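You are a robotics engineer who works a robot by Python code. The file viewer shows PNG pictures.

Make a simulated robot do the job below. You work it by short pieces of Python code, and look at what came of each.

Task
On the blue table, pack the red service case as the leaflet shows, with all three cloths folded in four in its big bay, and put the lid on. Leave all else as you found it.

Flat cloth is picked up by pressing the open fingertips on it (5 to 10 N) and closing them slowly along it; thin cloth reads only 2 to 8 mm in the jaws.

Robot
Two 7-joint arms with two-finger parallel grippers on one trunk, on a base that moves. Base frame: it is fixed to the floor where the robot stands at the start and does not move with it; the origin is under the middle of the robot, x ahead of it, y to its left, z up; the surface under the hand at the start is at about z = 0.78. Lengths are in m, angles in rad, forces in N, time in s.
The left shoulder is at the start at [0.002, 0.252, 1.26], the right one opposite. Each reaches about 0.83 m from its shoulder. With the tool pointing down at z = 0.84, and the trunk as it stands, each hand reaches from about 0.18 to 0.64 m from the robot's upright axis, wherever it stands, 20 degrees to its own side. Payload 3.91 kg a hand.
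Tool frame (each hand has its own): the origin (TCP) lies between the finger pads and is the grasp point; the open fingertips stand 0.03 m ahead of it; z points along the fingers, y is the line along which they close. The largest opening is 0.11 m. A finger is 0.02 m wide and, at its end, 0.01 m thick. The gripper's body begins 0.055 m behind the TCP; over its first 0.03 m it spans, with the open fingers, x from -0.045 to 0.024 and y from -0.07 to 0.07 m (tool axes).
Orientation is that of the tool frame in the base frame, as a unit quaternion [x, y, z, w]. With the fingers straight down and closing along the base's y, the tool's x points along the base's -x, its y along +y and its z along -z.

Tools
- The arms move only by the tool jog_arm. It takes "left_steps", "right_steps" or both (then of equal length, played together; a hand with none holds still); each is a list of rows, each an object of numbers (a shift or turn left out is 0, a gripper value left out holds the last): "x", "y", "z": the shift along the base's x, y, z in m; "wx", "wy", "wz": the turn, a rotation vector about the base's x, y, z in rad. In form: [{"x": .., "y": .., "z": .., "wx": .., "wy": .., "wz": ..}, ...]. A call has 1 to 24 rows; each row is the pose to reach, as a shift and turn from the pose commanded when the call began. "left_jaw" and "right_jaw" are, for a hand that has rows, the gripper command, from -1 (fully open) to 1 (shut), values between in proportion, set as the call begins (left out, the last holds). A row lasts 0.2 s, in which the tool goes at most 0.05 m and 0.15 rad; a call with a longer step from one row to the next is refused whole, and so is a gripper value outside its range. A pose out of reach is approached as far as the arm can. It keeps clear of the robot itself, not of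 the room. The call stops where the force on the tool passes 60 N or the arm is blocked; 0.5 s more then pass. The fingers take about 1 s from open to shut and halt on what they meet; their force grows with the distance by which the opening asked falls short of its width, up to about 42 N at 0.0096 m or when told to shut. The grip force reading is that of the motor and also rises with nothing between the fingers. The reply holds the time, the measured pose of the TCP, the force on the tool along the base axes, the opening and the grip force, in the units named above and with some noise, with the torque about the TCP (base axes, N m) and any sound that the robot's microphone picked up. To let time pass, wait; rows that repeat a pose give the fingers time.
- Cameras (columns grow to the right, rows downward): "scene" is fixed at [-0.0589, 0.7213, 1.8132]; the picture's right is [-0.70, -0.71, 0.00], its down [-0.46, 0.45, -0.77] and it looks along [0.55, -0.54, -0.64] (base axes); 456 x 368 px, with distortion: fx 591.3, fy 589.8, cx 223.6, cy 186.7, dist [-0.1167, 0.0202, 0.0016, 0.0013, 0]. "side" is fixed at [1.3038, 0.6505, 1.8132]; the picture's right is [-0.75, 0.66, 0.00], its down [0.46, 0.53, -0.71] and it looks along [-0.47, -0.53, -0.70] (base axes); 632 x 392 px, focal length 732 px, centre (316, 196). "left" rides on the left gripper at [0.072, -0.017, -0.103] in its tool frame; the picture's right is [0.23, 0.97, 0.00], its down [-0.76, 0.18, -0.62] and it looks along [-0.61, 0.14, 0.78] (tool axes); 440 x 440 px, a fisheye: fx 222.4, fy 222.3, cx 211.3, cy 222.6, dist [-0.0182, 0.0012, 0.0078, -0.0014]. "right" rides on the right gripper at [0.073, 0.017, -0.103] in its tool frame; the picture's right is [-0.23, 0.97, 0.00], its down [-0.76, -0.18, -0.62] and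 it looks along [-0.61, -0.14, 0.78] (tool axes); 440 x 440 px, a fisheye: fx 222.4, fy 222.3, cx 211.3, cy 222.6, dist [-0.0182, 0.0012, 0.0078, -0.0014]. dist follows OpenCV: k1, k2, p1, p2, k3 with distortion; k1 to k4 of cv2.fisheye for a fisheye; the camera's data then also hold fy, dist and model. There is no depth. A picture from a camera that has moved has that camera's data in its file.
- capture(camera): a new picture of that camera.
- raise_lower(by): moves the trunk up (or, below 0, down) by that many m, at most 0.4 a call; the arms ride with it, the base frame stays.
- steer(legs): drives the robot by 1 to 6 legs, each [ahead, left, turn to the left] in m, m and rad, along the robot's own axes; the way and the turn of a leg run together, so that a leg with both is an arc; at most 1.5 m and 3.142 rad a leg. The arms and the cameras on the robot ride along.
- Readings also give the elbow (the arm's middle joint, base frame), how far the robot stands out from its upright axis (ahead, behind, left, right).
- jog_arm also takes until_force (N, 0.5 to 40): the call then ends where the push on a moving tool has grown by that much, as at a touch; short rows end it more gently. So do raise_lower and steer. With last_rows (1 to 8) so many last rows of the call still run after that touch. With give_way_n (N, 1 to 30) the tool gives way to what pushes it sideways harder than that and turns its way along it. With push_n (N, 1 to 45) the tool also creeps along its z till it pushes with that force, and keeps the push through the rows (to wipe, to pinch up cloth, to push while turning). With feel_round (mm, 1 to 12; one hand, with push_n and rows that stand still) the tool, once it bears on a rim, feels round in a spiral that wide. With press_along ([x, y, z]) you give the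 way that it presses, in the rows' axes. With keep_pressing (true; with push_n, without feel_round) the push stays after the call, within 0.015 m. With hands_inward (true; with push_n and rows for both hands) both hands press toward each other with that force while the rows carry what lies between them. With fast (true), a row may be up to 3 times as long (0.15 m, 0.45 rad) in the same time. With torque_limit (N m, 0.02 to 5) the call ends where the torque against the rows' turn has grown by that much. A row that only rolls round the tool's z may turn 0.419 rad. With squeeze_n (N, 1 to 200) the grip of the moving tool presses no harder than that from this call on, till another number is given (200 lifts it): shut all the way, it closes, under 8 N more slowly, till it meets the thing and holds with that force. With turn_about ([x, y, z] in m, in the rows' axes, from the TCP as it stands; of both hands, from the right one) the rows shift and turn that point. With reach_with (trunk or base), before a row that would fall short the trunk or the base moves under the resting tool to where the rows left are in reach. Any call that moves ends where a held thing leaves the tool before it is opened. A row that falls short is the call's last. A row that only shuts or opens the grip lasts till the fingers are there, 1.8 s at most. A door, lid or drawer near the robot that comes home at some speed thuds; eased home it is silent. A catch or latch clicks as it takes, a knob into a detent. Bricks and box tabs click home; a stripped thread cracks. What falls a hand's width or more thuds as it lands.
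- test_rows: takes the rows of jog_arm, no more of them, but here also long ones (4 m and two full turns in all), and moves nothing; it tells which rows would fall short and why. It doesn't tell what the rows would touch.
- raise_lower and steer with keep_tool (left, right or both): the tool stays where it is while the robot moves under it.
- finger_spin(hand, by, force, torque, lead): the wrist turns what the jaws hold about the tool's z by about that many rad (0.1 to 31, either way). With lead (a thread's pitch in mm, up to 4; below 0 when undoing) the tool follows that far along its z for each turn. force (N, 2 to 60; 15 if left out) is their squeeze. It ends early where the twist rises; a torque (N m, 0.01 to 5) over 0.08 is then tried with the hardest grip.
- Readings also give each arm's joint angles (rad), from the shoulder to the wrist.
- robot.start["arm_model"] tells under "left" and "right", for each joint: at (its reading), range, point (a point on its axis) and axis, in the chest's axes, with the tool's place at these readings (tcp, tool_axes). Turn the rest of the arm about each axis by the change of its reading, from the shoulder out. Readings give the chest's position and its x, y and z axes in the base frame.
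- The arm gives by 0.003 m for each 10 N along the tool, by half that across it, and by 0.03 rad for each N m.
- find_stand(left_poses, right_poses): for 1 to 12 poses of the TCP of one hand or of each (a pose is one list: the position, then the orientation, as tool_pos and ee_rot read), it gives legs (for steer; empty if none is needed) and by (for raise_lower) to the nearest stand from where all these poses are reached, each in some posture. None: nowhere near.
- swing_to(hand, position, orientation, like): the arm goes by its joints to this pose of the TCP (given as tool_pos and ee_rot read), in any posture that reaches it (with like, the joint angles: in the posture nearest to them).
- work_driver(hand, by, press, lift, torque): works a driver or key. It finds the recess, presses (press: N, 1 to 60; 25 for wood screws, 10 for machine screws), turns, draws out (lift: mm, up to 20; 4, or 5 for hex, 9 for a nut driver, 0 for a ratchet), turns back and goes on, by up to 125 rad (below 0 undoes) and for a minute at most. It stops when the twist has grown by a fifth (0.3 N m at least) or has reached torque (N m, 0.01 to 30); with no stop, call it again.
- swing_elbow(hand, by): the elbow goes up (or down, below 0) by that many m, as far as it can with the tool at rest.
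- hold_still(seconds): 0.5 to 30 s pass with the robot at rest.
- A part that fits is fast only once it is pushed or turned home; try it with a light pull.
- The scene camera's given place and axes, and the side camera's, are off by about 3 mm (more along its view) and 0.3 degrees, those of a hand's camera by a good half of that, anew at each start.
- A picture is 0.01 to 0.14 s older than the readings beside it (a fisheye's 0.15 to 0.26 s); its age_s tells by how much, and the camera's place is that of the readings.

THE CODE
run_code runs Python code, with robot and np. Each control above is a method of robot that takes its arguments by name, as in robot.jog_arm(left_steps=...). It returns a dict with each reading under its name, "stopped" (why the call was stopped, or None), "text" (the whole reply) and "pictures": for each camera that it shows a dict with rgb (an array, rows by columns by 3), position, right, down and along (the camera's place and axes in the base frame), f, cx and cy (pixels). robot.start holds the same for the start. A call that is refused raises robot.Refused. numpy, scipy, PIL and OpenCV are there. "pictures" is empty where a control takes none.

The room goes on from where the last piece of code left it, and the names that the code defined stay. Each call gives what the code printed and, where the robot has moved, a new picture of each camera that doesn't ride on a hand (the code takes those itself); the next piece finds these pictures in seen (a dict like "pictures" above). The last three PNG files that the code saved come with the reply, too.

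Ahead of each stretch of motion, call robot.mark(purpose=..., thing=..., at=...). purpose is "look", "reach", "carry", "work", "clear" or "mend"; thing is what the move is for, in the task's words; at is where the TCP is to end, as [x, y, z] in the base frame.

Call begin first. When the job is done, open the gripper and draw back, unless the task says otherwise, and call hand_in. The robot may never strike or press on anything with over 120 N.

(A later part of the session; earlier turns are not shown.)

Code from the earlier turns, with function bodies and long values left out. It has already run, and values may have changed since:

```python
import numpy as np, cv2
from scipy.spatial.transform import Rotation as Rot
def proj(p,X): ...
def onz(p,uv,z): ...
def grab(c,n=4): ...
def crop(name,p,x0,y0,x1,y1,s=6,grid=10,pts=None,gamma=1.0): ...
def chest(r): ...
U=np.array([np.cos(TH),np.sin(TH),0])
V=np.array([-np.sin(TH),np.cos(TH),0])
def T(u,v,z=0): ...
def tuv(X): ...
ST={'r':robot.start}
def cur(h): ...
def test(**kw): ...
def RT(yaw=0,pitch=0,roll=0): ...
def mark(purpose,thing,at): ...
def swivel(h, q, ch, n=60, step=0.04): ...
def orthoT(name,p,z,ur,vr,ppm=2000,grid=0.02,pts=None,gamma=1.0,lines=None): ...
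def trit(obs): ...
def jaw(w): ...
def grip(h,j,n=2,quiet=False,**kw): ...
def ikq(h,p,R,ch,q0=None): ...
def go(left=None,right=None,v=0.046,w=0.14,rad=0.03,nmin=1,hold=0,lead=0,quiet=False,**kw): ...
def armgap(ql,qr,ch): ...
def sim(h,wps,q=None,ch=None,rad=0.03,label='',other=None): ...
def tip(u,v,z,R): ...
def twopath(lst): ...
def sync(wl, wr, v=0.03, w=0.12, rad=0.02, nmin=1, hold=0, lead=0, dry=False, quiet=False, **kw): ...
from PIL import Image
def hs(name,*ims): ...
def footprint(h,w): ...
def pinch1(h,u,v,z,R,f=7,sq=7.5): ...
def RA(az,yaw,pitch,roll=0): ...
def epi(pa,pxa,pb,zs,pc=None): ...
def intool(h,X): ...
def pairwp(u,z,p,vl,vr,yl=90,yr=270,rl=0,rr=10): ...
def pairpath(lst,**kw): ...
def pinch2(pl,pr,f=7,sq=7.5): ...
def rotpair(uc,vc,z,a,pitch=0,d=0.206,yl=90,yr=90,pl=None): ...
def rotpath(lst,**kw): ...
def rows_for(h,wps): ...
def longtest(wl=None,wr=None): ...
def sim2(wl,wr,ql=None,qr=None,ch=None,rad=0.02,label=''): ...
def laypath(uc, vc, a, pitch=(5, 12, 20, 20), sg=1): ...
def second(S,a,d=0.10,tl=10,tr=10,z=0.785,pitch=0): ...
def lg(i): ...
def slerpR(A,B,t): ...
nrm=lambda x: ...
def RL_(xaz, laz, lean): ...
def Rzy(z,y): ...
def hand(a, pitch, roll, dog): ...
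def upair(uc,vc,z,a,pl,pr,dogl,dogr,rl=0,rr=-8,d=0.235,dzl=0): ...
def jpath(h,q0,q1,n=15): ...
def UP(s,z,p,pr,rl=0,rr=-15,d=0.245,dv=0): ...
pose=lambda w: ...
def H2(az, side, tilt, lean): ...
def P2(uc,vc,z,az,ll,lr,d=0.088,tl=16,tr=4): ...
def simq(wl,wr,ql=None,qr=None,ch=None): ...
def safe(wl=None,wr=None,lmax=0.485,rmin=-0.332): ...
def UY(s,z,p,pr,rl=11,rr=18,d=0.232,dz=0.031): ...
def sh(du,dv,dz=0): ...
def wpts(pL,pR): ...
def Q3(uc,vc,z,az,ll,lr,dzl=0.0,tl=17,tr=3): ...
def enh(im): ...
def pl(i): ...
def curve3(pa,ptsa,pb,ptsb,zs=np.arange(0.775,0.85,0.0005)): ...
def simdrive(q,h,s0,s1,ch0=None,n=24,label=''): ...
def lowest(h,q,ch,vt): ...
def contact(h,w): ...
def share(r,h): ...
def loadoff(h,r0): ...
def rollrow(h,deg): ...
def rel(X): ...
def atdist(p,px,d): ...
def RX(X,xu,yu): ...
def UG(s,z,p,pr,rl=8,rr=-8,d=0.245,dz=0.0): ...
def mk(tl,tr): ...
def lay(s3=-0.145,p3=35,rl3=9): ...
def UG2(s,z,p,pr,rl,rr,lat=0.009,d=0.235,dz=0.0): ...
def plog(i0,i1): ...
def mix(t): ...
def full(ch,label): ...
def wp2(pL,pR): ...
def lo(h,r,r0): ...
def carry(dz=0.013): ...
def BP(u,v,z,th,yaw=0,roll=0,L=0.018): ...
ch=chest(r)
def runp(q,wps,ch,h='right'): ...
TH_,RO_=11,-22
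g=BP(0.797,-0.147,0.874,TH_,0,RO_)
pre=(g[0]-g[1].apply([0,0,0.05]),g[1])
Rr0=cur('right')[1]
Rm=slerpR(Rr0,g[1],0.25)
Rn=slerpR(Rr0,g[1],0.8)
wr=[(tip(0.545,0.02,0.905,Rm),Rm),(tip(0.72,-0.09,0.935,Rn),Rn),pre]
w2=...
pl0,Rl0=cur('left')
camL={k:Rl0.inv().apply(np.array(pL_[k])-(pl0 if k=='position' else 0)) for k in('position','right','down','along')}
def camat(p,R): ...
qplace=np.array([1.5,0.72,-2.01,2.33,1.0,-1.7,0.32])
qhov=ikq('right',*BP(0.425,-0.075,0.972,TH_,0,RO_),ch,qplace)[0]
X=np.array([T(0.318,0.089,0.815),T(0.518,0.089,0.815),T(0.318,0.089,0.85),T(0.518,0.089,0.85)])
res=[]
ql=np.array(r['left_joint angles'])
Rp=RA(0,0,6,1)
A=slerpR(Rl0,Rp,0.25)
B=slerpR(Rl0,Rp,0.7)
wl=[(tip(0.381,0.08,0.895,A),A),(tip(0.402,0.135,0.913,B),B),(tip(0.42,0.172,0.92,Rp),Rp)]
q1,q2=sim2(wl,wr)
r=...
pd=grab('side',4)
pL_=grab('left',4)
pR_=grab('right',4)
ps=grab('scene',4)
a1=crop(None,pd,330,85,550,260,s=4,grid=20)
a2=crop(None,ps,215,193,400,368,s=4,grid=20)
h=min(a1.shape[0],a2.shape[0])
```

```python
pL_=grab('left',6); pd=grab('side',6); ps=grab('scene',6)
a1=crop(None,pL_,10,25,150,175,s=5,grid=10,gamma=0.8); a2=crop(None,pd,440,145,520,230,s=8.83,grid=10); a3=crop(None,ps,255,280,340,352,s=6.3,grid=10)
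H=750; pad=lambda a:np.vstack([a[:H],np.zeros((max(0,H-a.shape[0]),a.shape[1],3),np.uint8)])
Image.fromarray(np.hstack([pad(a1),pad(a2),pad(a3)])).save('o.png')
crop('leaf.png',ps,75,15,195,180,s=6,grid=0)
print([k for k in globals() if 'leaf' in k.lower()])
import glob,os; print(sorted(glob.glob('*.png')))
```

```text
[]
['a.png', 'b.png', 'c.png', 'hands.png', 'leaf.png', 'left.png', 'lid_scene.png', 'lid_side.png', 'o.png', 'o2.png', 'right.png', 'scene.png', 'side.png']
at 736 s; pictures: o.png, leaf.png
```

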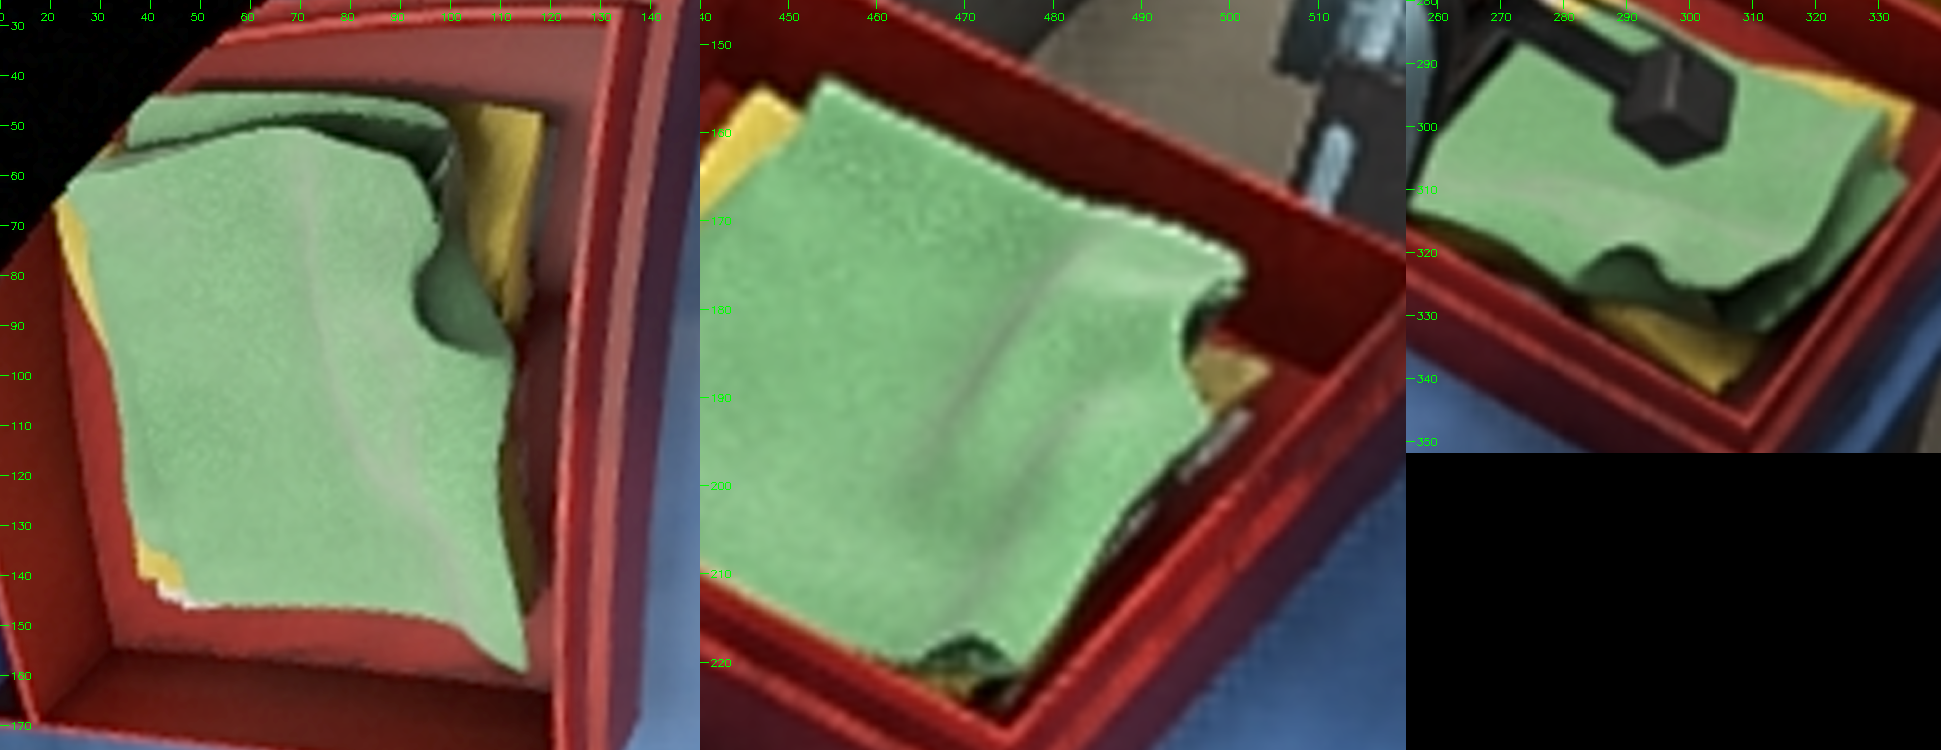

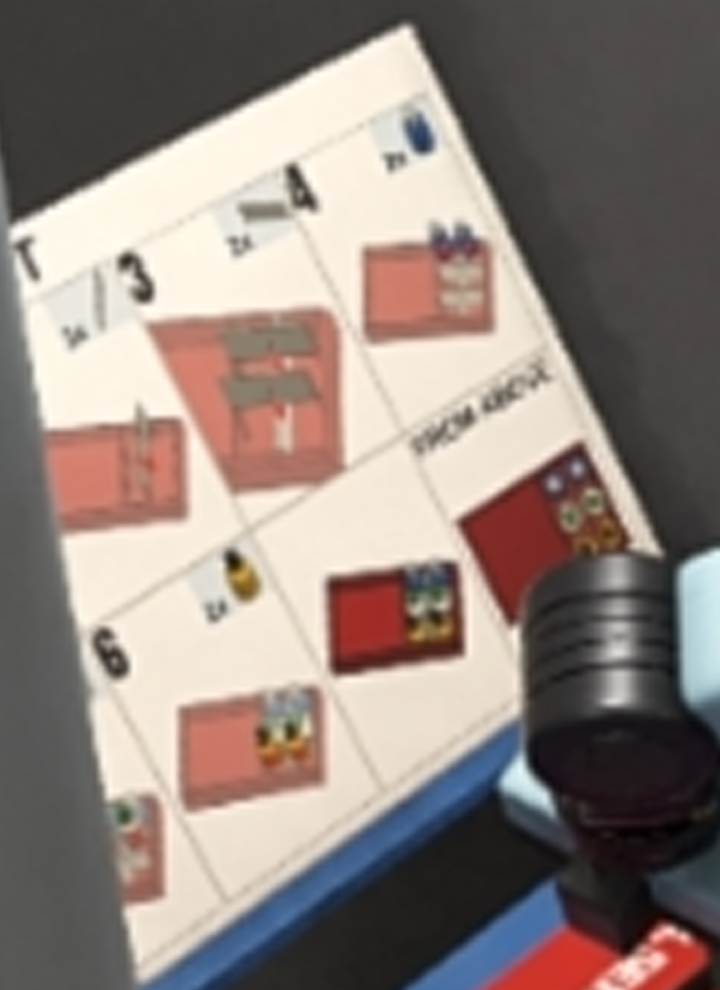

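```python
print('green corner',trit([(pd,(501,175)),(pL_,(96,63)),(ps,(306,326))]),trit([(pd,(494,180)),(pL_,(93,82)),(ps,(291,319))]))
pR_=grab('right',8)
def redness(p):
    a=p['rgb'].astype(float); return (a[...,0]-a[...,2])/(a.sum(2)+30)
from scipy.ndimage import map_coordinates
def edgepts(p,A,B,nrm,img,half=0.008,N=15,sign=1):
    # sub-pixel edge along the 3D segment A-B (table coords), searched along nrm; returns pixels
    out=[]; s=np.linspace(-half,half,81)
    for t in np.linspace(0,1,N):
        c=np.array(A)+(np.array(B)-np.array(A))*t; X=np.array([T(*(c+np.array(nrm)*k)) for k in s]); uv=proj(p,X)
        v=map_coordinates(img,[uv[:,1],uv[:,0]],order=1); lo_,hi_=v[:12].mean(),v[-12:].mean(); m=(lo_+hi_)/2
        i=np.argmax(np.abs(np.gradient(np.convolve(v,np.ones(7)/7,'same'))[8:-8]))+8
        j=np.where((v[:-1]-m)*(v[1:]-m)<=0)[0]
        if len(j)==0: continue
        j=j[np.argmin(abs(j-i))]; f=(m-v[j])/(v[j+1]-v[j]+1e-9); out.append(uv[j]+(uv[j+1]-uv[j])*f)
    return np.array(out)
im=pR_['rgb'].astype(float); im=im[...,0]-im[...,2]
en=edgepts(pR_,(0.700,-0.29,0.842),(0.700,-0.09,0.842),(1,0,0),im,half=0.012)
ef=edgepts(pR_,(0.897,-0.29,0.842),(0.897,-0.11,0.842),(1,0,0),im,half=0.012)
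er=edgepts(pR_,(0.72,-0.307,0.842),(0.88,-0.307,0.842),(0,1,0),im,half=0.012)
for z in(0.838,0.842,0.846):
    o=[]
    for e,ax in((en,0),(ef,0),(er,1)):
        Xp=tuv(onz(pR_,e,z)); k=np.polyfit(Xp[:,1-ax],Xp[:,ax],1); o.append((np.polyval(k,-0.148 if ax==0 else 0.8),np.degrees(k[0]),np.std(Xp[:,ax]-np.polyval(k,Xp[:,1-ax]))))
    print(z,np.round(o,4).tolist(),'width %.4f centre u %.4f v %.4f'%(o[1][0]-o[0][0],(o[1][0]+o[0][0])/2,o[2][0]+0.159))
orthoT('o.png',pR_,0.874,(0.74,0.86),(-0.23,-0.07),ppm=6000,grid=0.01,lines=footprint('right',0.04))
```

```text
green corner (array([0.3555, 0.0455, 0.8426]), [array([-1. , -2.4]), array([-4.3,  1. ]), array([-2.4,  3.7])]) (array([0.3811, 0.0462, 0.8457]), [array([-0.1, -1.4]), array([-3.3,  8. ]), array([1.6, 3.9])])
0.838 [[0.696, 0.3328, 0.0001], [0.9006, 0.5695, 0.0], [-0.3144, -0.3682, 0.0001]] width 0.2046 centre u 0.7983 v -0.1554
0.842 [[0.697, 0.3328, 0.0001], [0.8977, 0.5695, 0.0], [-0.3114, -0.3682, 0.0001]] width 0.2007 centre u 0.7974 v -0.1524
0.846 [[0.698, 0.3328, 0.0001], [0.8948, 0.5695, 0.0], [-0.3084, -0.3682, 0.0001]] width 0.1968 centre u 0.7964 v -0.1494
at 736 s; pictures: o.png
```

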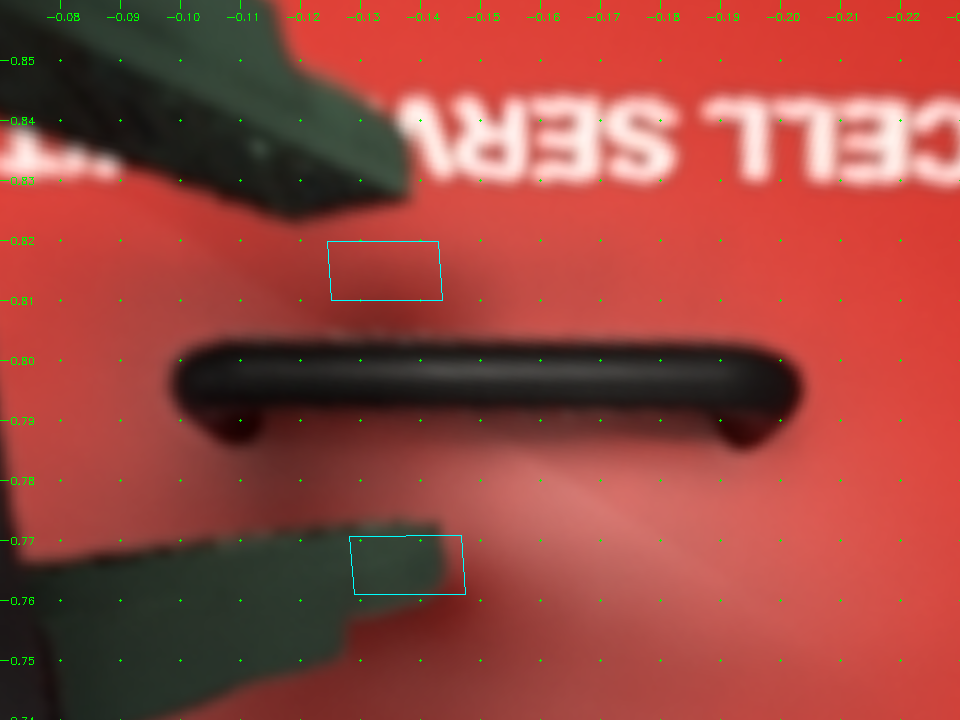

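```python
def BR(th,roll,yaw): return Rot.from_euler('z',np.radians(yaw))*Rot.from_rotvec(-V*np.radians(th))*Rot.from_rotvec(U*np.radians(roll))*RT(90)
def BP(u,v,z,th=11,yaw=-0.4,roll=-22,L=0.018):
    R=BR(th,roll,yaw); return T(u,v,z)-R.apply([0,0,0.03-L]),R
g=BP(0.7968,-0.1505,0.877); print(tuv(g[1].apply([0,1,0])),tuv(g[1].apply([0,0,1])))
for s in(1,-1):
    print([np.round(tuv(g[0]+g[1].apply([x,s*y,0.03])),3) for x,y in((-.01,.03),(.01,.03))])
mid=(g[0]-g[1].apply([0,0,0.028]),g[1])
w2=[BP(0.79,-0.145,0.93),BP(0.70,-0.11,0.977),BP(0.52,-0.075,0.977),BP(0.425,-0.075,0.975),BP(0.418,-0.075,0.945),BP(0.418,-0.075,0.909)]
q=sim('right',[mid,g]); sim('right',w2,q=q); print(test(right=[mid,g]),safe(None,[mid,g]))
```

```text
[-0.9816  0.0069 -0.1908] [ 0.1743 -0.3758 -0.9101]
[array([ 0.771, -0.148,  0.851]), array([ 0.77 , -0.166,  0.859])]
[array([ 0.83 , -0.148,  0.863]), array([ 0.829, -0.167,  0.87 ])]
 right elb v[-0.190,-0.152] u[0.48,0.48] zmin 1.16 end [ 0.479 -0.152  1.16 ] err 0.0000 mg j4 0.44 gap 0.194 vext[-0.255,0.004] q [ 1.39  0.32 -1.62  0.48  1.11 -1.25 -1.01]
 right elb v[-0.301,-0.152] u[0.45,0.48] zmin 1.16 end [ 0.458 -0.28   1.197] err 0.0000 mg j4 0.11 gap 0.044 vext[-0.366,0.061] q [ 1.5   0.71 -2.01  2.32  1.03 -1.7   0.4 ]
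2 rows: every row is in reach
guard R elbow -0.190 q6 1.36 q7 1.01
True True
at 736 s; pictures: scene, side
```

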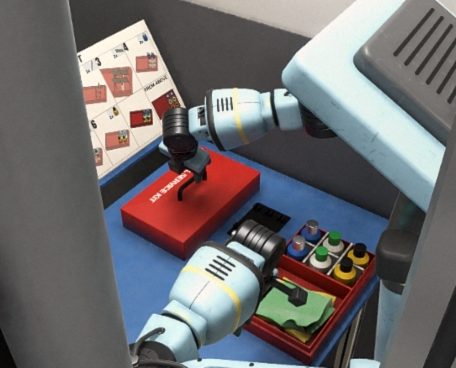

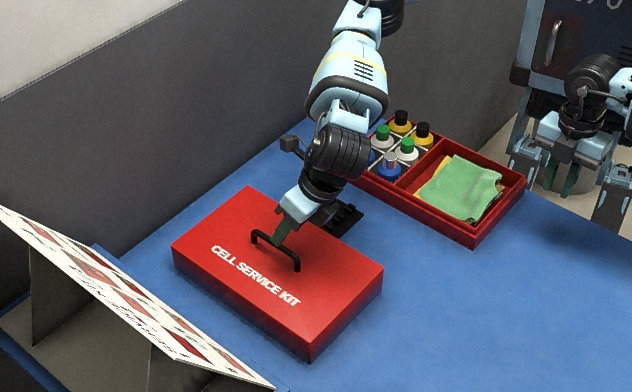

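```python
mark('reach','lid',g[0])
r=go(right=[mid,g],v=0.016,rad=0.02,nmin=4)
pR_=grab('right',6); pd=grab('side',4)
a1=crop(None,pR_,110,60,330,280,s=4,grid=20); a2=crop(None,pd,230,190,340,300,s=8,grid=10)
Image.fromarray(np.hstack([a1,a2])).save('hands.png')
im=pR_['rgb'].astype(float); im=im[...,0]-im[...,2]
def lidfit(p,cu,cv,zs,vr=(-0.13,0.03)):
    im=p['rgb'].astype(float); im=im[...,0]-im[...,2]; z0=zs[1]
    en=edgepts(p,(cu-0.0985,cv+vr[0],z0),(cu-0.0985,cv+vr[1],z0),(1,0,0),im,half=0.01)
    ef=edgepts(p,(cu+0.0985,cv+vr[0],z0),(cu+0.0985,cv+vr[1],z0),(1,0,0),im,half=0.01)
    for z in zs:
        o=[]
        for e in(en,ef):
            Xp=tuv(onz(p,e,z)); k=np.polyfit(Xp[:,1],Xp[:,0],1); o.append((np.polyval(k,cv),np.degrees(k[0]),np.std(Xp[:,0]-np.polyval(k,Xp[:,1]))))
        print(z,np.round(o,4).tolist(),'width %.4f centre u %.4f'%(o[1][0]-o[0][0],(o[1][0]+o[0][0])/2))
lidfit(pR_,0.797,-0.15,(0.842,0.845,0.848))
```

```text
t 737.6 stopped: None | base [0.0905, 0.1215, 0.365] chest [0.073, 0.1158, 1.2622] trunk [-0.514, 0.0]
  right uvz [ 0.7952 -0.1452  0.8887] zdir [ 0.171 -0.38  -0.909] yaw 89.5 F [-0.5 -0.4  0.1] w 0.0403 gf 0.0 elb [ 0.48  -0.148  1.159] q [ 1.38  0.31 -1.61  0.46  1.1  -1.25 -1.02]
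  >> right joints allow a turn about the tool's z of: [4.014, -1.92]
  >> stops so far: 5
0.842 [[0.6982, 0.3414, 0.0002], [0.8964, 0.6416, 0.0]] width 0.1982 centre u 0.7973
0.845 [[0.6992, 0.3414, 0.0001], [0.8938, 0.6416, 0.0]] width 0.1946 centre u 0.7965
0.848 [[0.7003, 0.3414, 0.0001], [0.8913, 0.6416, 0.0]] width 0.1910 centre u 0.7958
at 738 s; pictures: scene, side, hands.png
```

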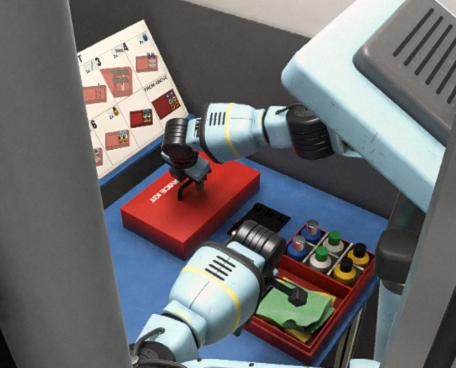

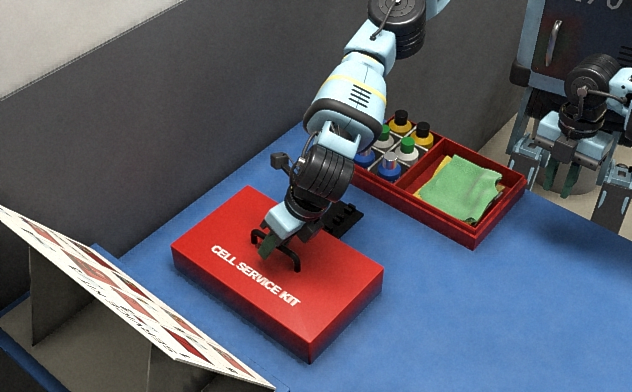

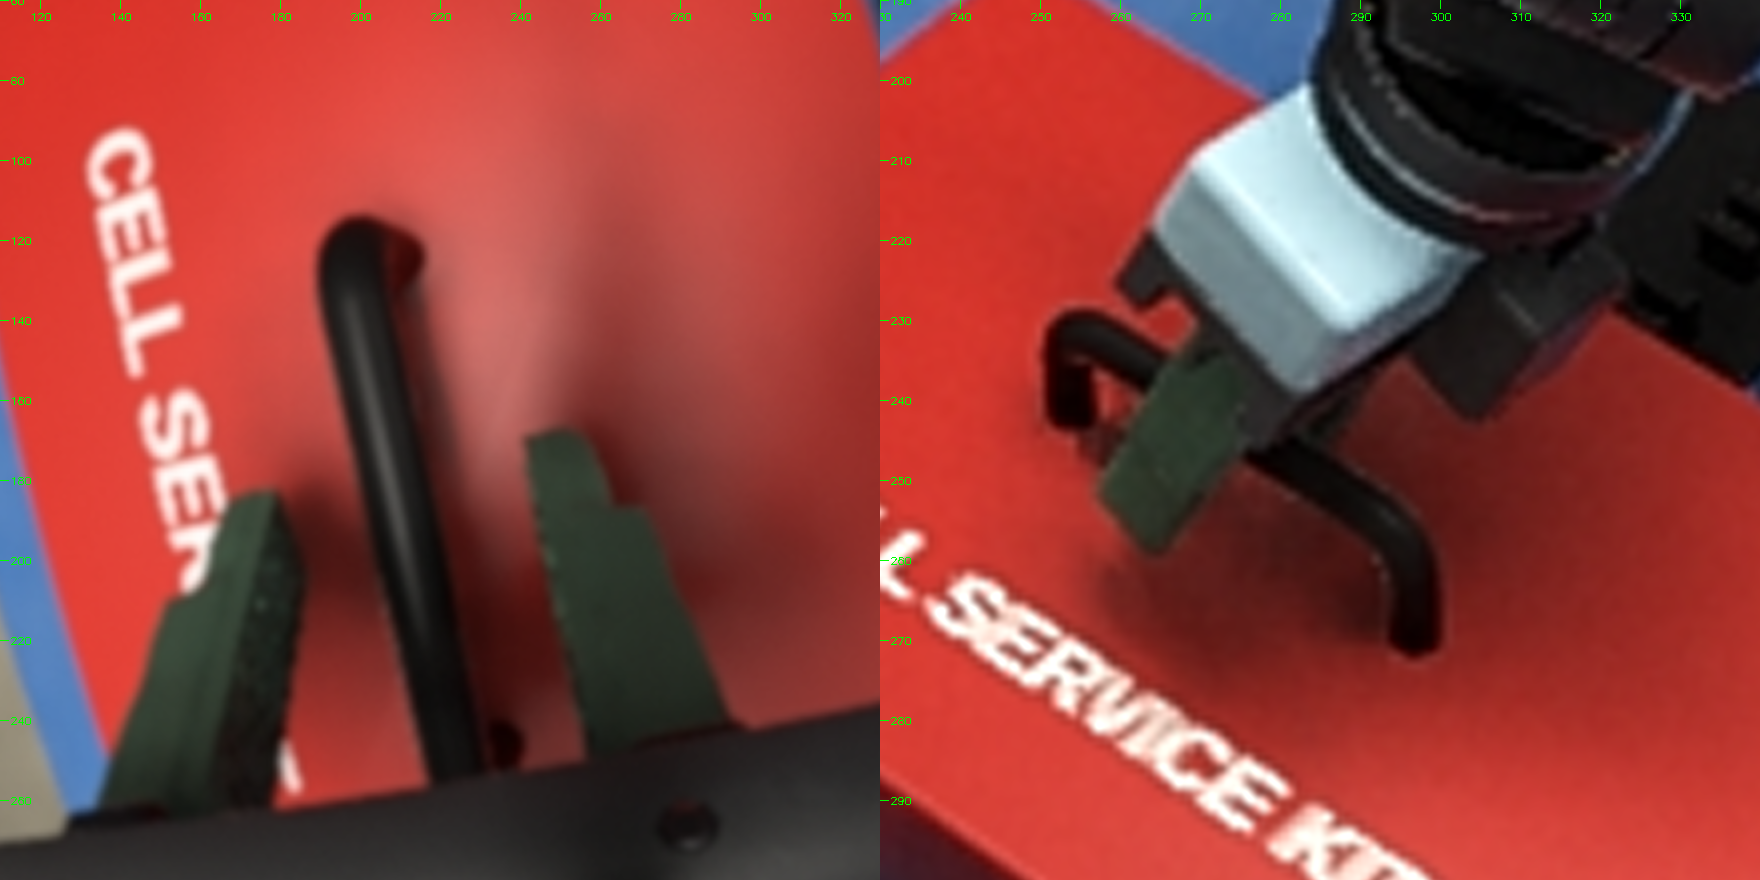

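```python
p0,R0=cur('right'); r_before=ST['r']
r=grip('right',1.0,n=1,squeeze_n=200)
pG=grab('right',8); pd=grab('side',6); ps=grab('scene',6)
a1=crop(None,pG,0,0,440,440,s=2,grid=20); a2=crop(None,pd,160,150,400,370,s=4,grid=20)
Image.fromarray(np.hstack([a1,a2])).save('hands.png')
lidfit(pG,0.797,-0.15,(0.842,0.845,0.848)); print(r['right_torque'])
```

```text
t 738.4 stopped: None | base [0.0905, 0.1215, 0.365] chest [0.0729, 0.1158, 1.2621] trunk [-0.514, 0.0]
  right uvz [ 0.7951 -0.1452  0.8885] zdir [ 0.171 -0.38  -0.909] yaw 89.5 F [-0.7 -0.3  0. ] w 0.0115 gf 42.1 elb [ 0.48  -0.148  1.159] q [ 1.38  0.31 -1.61  0.46  1.1  -1.25 -1.02]
  >> right joints allow a turn about the tool's z of: [4.014, -1.92]
  >> stops so far: 5
0.842 [[0.697, 0.3482, 0.0001], [0.8971, 0.5783, 0.0001]] width 0.2001 centre u 0.7970
0.845 [[0.698, 0.3482, 0.0001], [0.8945, 0.5783, 0.0001]] width 0.1965 centre u 0.7963
0.848 [[0.6991, 0.3482, 0.0001], [0.8919, 0.5783, 0.0001]] width 0.1928 centre u 0.7955
[0.05, -0.08, 0.01]
at 738 s; pictures: scene, side, hands.png
```

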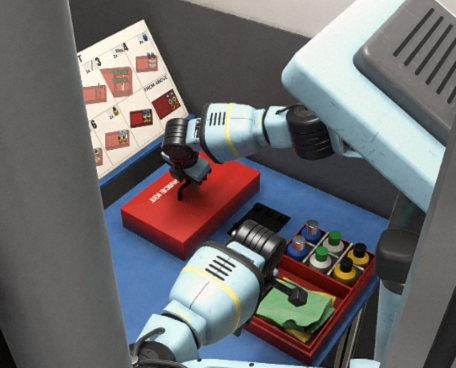

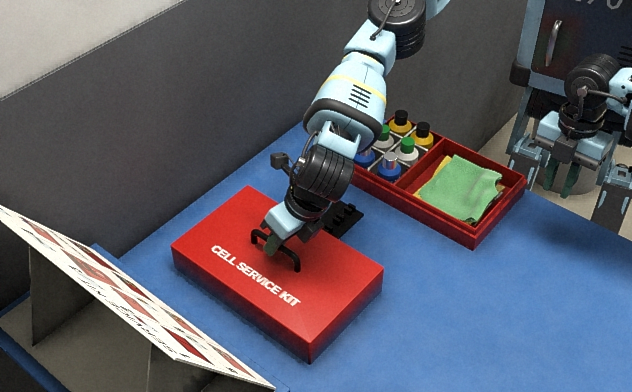

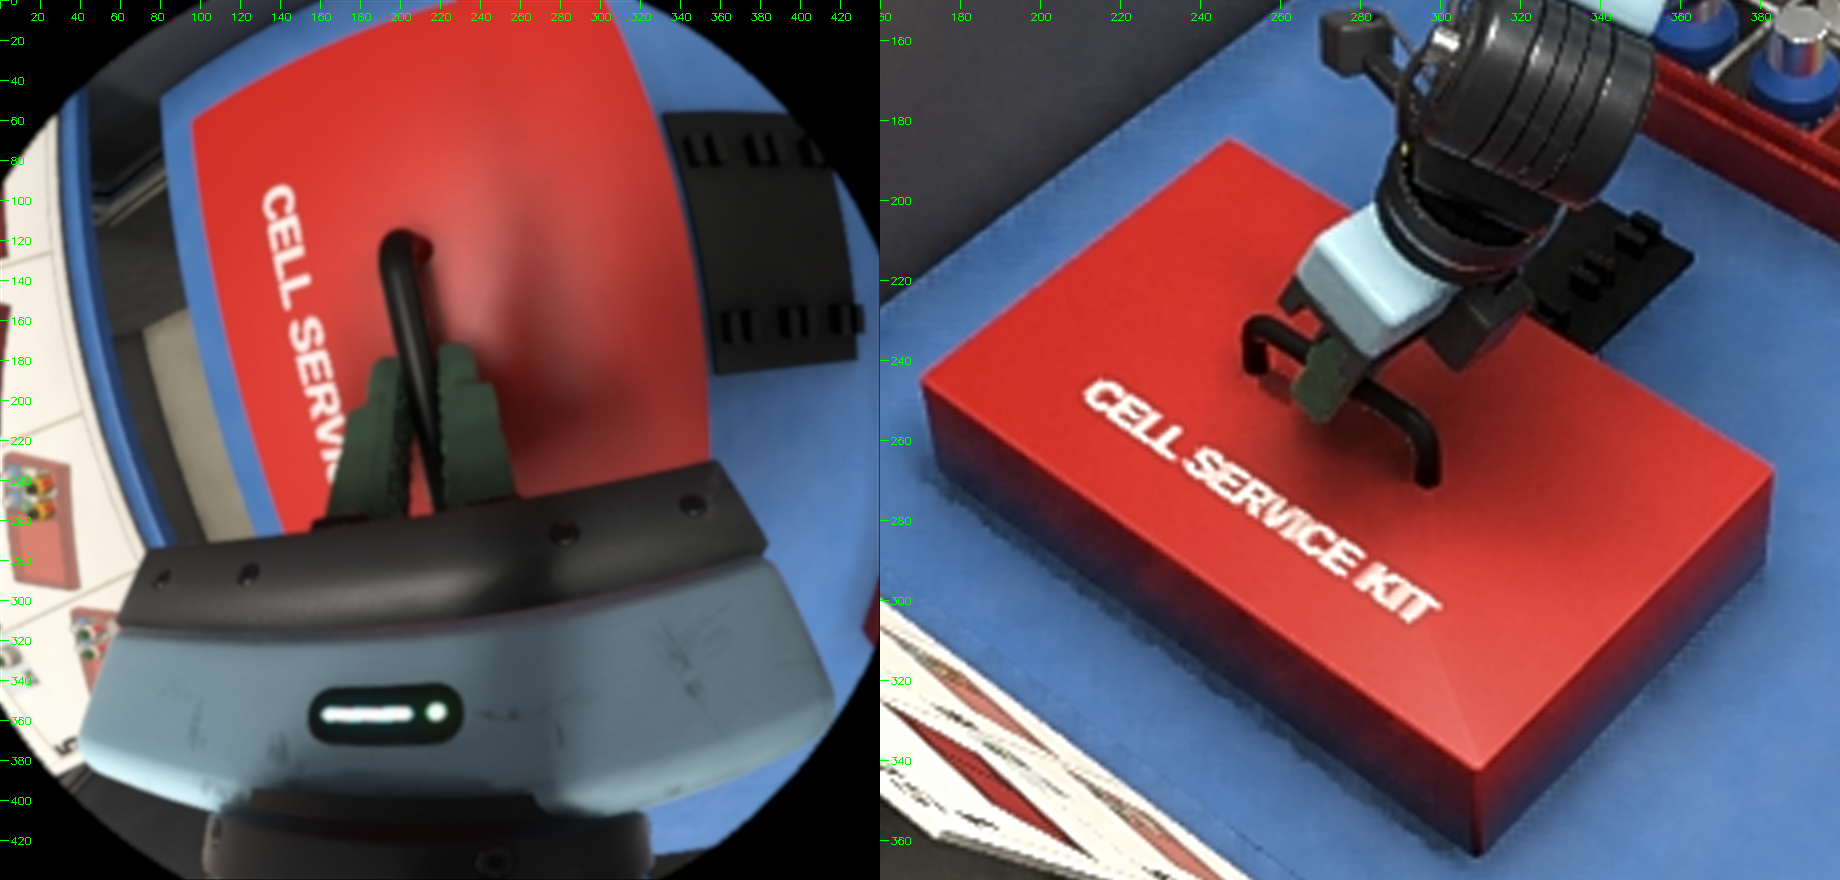

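```python
pd0,ps0,pL0=pd,ps,grab('left',8)
pg,Rg=cur('right'); LID0=np.array([0.7965,-0.1505,0.8445]); print(intool('right',T(*LID0)))
def LP(u,v,dz,dyaw=0.0,pit=0.0,rol=0.0):
    D=Rot.from_euler('z',np.radians(dyaw))*Rot.from_rotvec(V*np.radians(pit))*Rot.from_rotvec(U*np.radians(rol))
    return T(u,v,LID0[2]+dz)+D.apply(pg-T(*LID0)),D*Rg
CU,CV=0.4182,-0.0758
W1=[LP(0.794,-0.149,0.035),LP(0.74,-0.125,0.085),LP(0.62,-0.085,0.103)]
W2=[LP(0.52,-0.076,0.103),LP(CU+0.003,CV,0.103),LP(CU,CV,0.064)]
r=ST['r']; ch=chest(r); q=np.array(r['right_joint angles'])
for w in W1+W2+[LP(CU,CV,0.035)]:
    Q,E_,er=runp(q,[w],ch); q=Q[-1]; sw=swivel('right',q,ch,n=50); s=min(sw,key=lambda s:s[1][1])
    print(np.round(tuv(w[0]),3),'err %.4f'%er,'elb',np.round(E_[-1],3),np.round(q,2),'swivel min v',np.round(s[1],3),'q6 %.2f'%s[0][5],'gap %.3f'%armgap(r['left_joint angles'],q,ch))
longtest(None,W1+W2+[LP(CU,CV,0.03)])
```

```text
[-0.0115  0.0069  0.0423]
[ 0.793 -0.144  0.924] err 0.0000 elb [ 0.483 -0.179  1.179] [ 1.44  0.4  -1.61  0.66  1.1  -1.35 -0.95] swivel min v [ 0.481 -0.179  1.173] q6 -1.37 gap 0.215
[ 0.739 -0.12   0.973] err 0.0000 elb [ 0.475 -0.242  1.206] [ 1.51  0.6  -1.61  1.19  1.09 -1.55 -0.68] swivel min v [ 0.472 -0.243  1.196] q6 -1.59 gap 0.245
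[ 0.619 -0.08   0.991] err 0.0000 elb [ 0.458 -0.285  1.21 ] [ 1.51  0.74 -1.61  1.76  1.11 -1.75 -0.3 ] swivel min v [ 0.454 -0.285  1.192] q6 -1.81 gap 0.139
[ 0.519 -0.071  0.991] err 0.0000 elb [ 0.453 -0.299  1.229] [ 1.6   0.79 -1.77  2.11  1.19 -1.77  0.03] swivel min v [ 0.44  -0.303  1.176] q6 -1.94 gap 0.070
[ 0.42  -0.07   0.991] err 0.0000 elb [ 0.46  -0.288  1.242] [ 1.67  0.75 -1.93  2.42  1.24 -1.77  0.39] swivel min v [ 0.441 -0.302  1.175] q6 -1.99 gap 0.048
[ 0.417 -0.07   0.952] err 0.0000 elb [ 0.461 -0.282  1.22 ] [ 1.59  0.72 -1.99  2.37  1.13 -1.73  0.4 ] swivel min v [ 0.425 -0.304  1.137] q6 -2.00 gap 0.046
[ 0.417 -0.07   0.924] err 0.0000 elb [ 0.46  -0.278  1.204] [ 1.53  0.71 -2.03  2.32  1.05 -1.69  0.41] swivel min v [ 0.408 -0.306  1.107] q6 -2.00 gap 0.046
TEST: every row is in reach
at 738 s; pictures: scene, side
```

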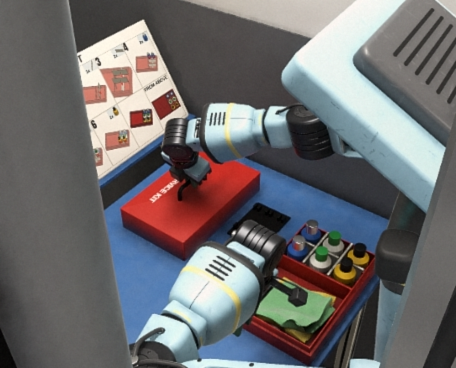

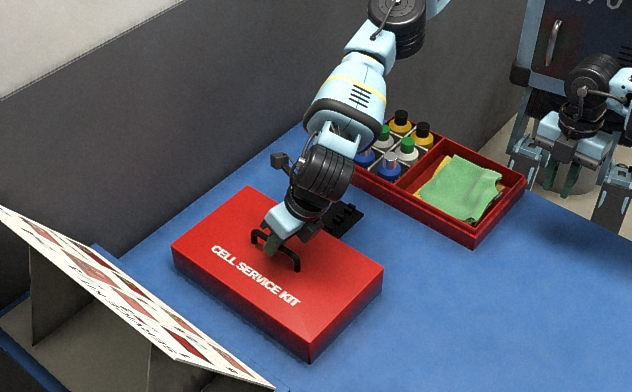

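```python
mark('carry','lid',LP(CU,CV,0.035)[0])
r=go(right=W1,v=0.028,rad=0.04)
pR_=grab('right',6); pd=grab('side',6); ps=grab('scene',4)
a1=np.abs(pR_['rgb'].astype(int)).astype(np.uint8)
Image.fromarray(np.hstack([cv2.resize(pG['rgb'],(880,880)),cv2.resize(a1,(880,880))])).save('hands.png')
lidfit(pR_,0.62,-0.085,(0.9445,0.9475,0.9505)); print(r['right_torque'])
def lidbox(u,v,dz,yaw=-0.45):
    Rz=Rot.from_euler('z',np.radians(yaw)); return np.array([T(u,v,LID0[2]+dz-h)+Rz.apply(T(a_*0.0985,b_*0.159,0)) for h in(0,0.0625) for a_,b_ in((1,1),(1,-1),(-1,-1),(-1,1))])
crop('side.png',pd,230,70,520,300,s=4,grid=20,pts=lidbox(0.62,-0.085,0.103))
```

```text
t 740.9 stopped: None | base [0.0905, 0.1215, 0.365] chest [0.0733, 0.1158, 1.2622] trunk [-0.514, 0.0]
  right uvz [ 0.6187 -0.0805  0.9918] zdir [ 0.169 -0.379 -0.91 ] yaw 89.5 F [-0.5 -0.4 -4.6] w 0.0112 gf 41.9 elb [ 0.46  -0.284  1.219] q [ 1.55  0.74 -1.66  1.76  1.14 -1.72 -0.28]
  >> right joints allow a turn about the tool's z of: [3.491, -2.793]
  >> stops so far: 5
0.9445 [[0.5203, 0.3945, 0.0017], [0.7213, 0.8563, 0.0]] width 0.2010 centre u 0.6208
0.9475 [[0.5213, 0.3945, 0.0017], [0.7187, 0.8563, 0.0]] width 0.1973 centre u 0.6200
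0.9505 [[0.5224, 0.3945, 0.0017], [0.7161, 0.8563, 0.0]] width 0.1937 centre u 0.6193
[0.09, -0.06, 0.01]
at 741 s; pictures: scene, side, hands.png, side.png
```

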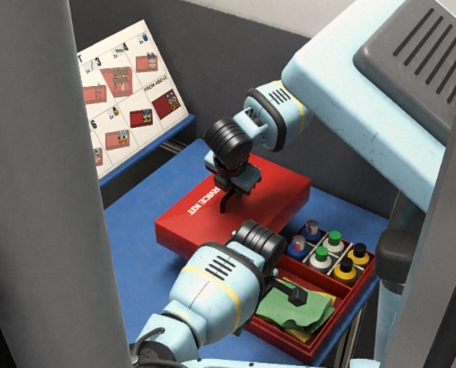

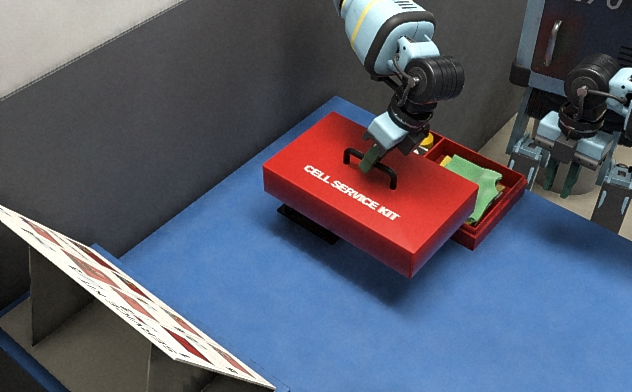

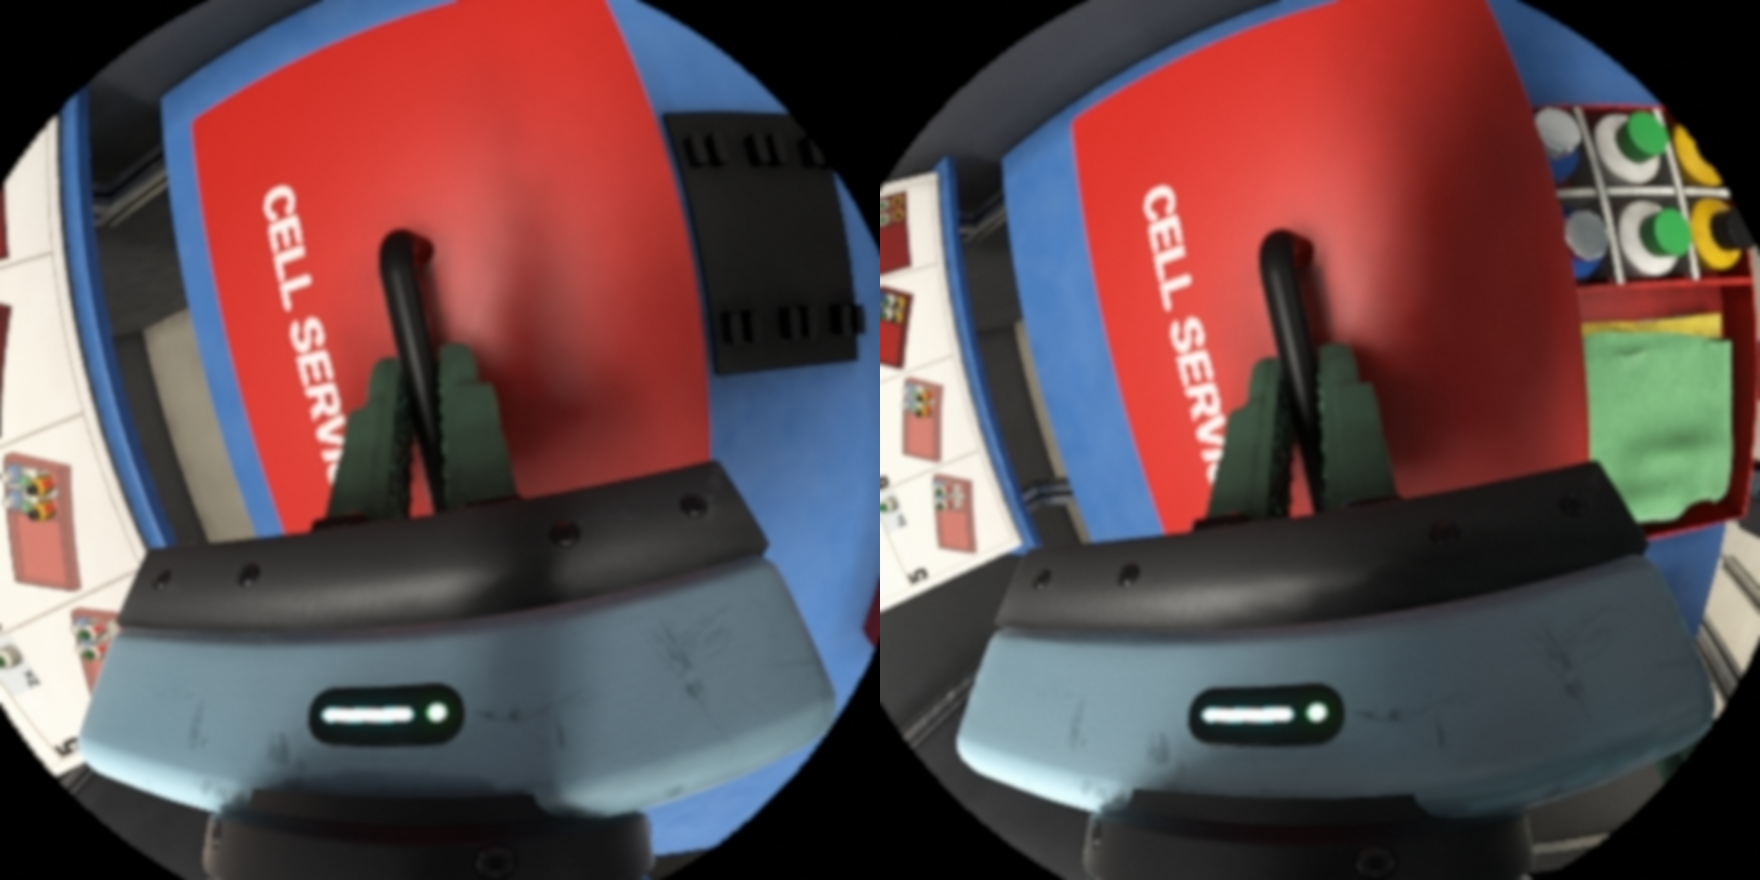

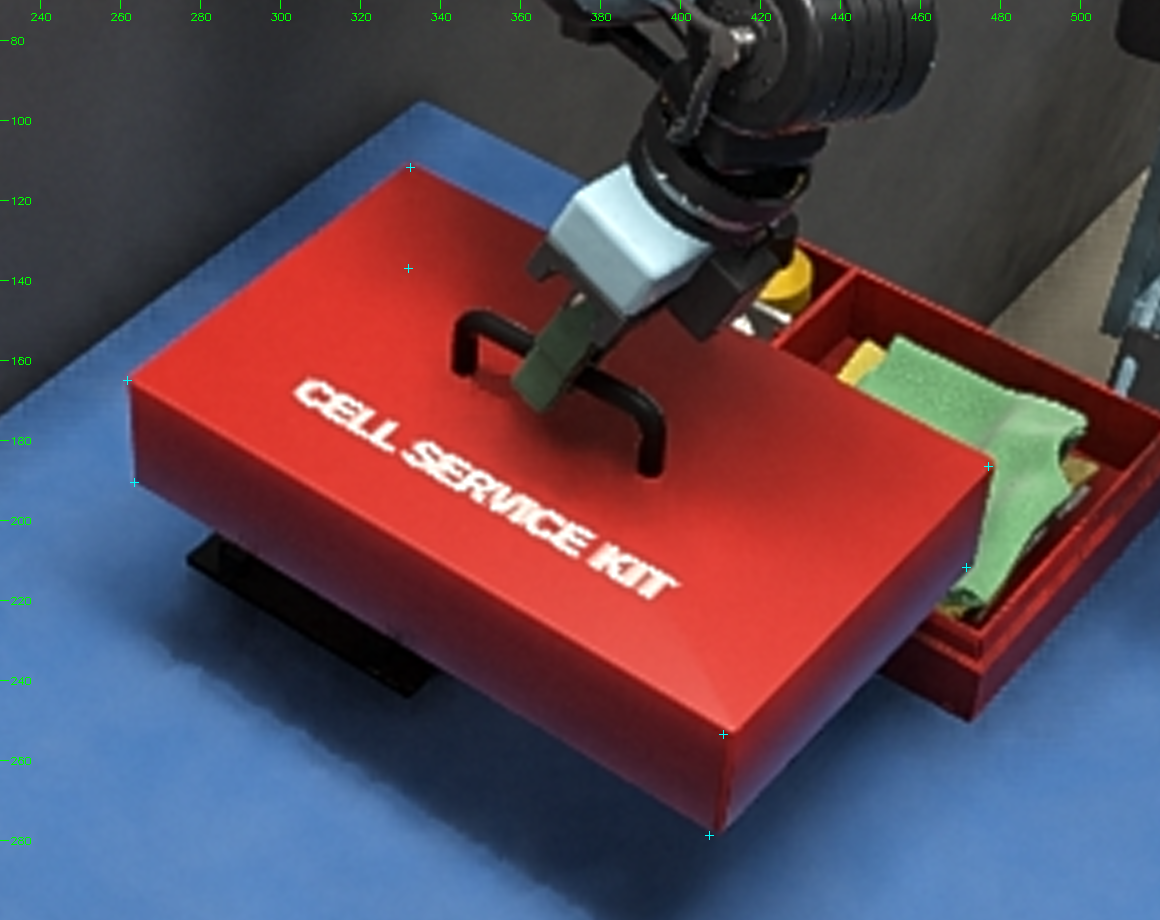

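```python
W2=[LP(0.52,-0.076,0.104),LP(CU+0.001,CV,0.104),LP(CU,CV,0.064)]
if safe(None,W2): r=go(right=W2,v=0.024,rad=0.014)
pR_=grab('right',6); pd=grab('side',8); ps=grab('scene',8); pL_=grab('left',8)
a1=crop(None,pd,320,70,550,260,s=4,grid=20); a2=crop(None,ps,205,178,400,368,s=4,grid=20)
h=min(a1.shape[0],a2.shape[0]); Image.fromarray(np.hstack([a1[:h],a2[:h]])).save('side.png')
a1=crop(None,pL0,60,0,200,220,s=4.5,grid=10,gamma=0.8); a2=crop(None,pL_,60,0,200,220,s=4.5,grid=10,gamma=0.8)
Image.fromarray(np.hstack([a1,a2])).save('hands.png')
```

```text
guard R elbow -0.299 q6 1.77 q7 0.40
t 743.8 stopped: None | base [0.0905, 0.1215, 0.365] chest [0.0726, 0.1156, 1.2625] trunk [-0.514, 0.0]
  right uvz [ 0.417  -0.0696  0.9524] zdir [ 0.172 -0.379 -0.909] yaw 89.4 F [-0.5 -0.4 -4.8] w 0.0112 gf 42.1 elb [ 0.458 -0.285  1.212] q [ 1.55  0.73 -1.95  2.37  1.11 -1.75  0.39]
  >> right joints allow a turn about the tool's z of: [2.618, -3.491]
  >> stops so far: 5
at 744 s; pictures: scene, side, side.png, hands.png
```

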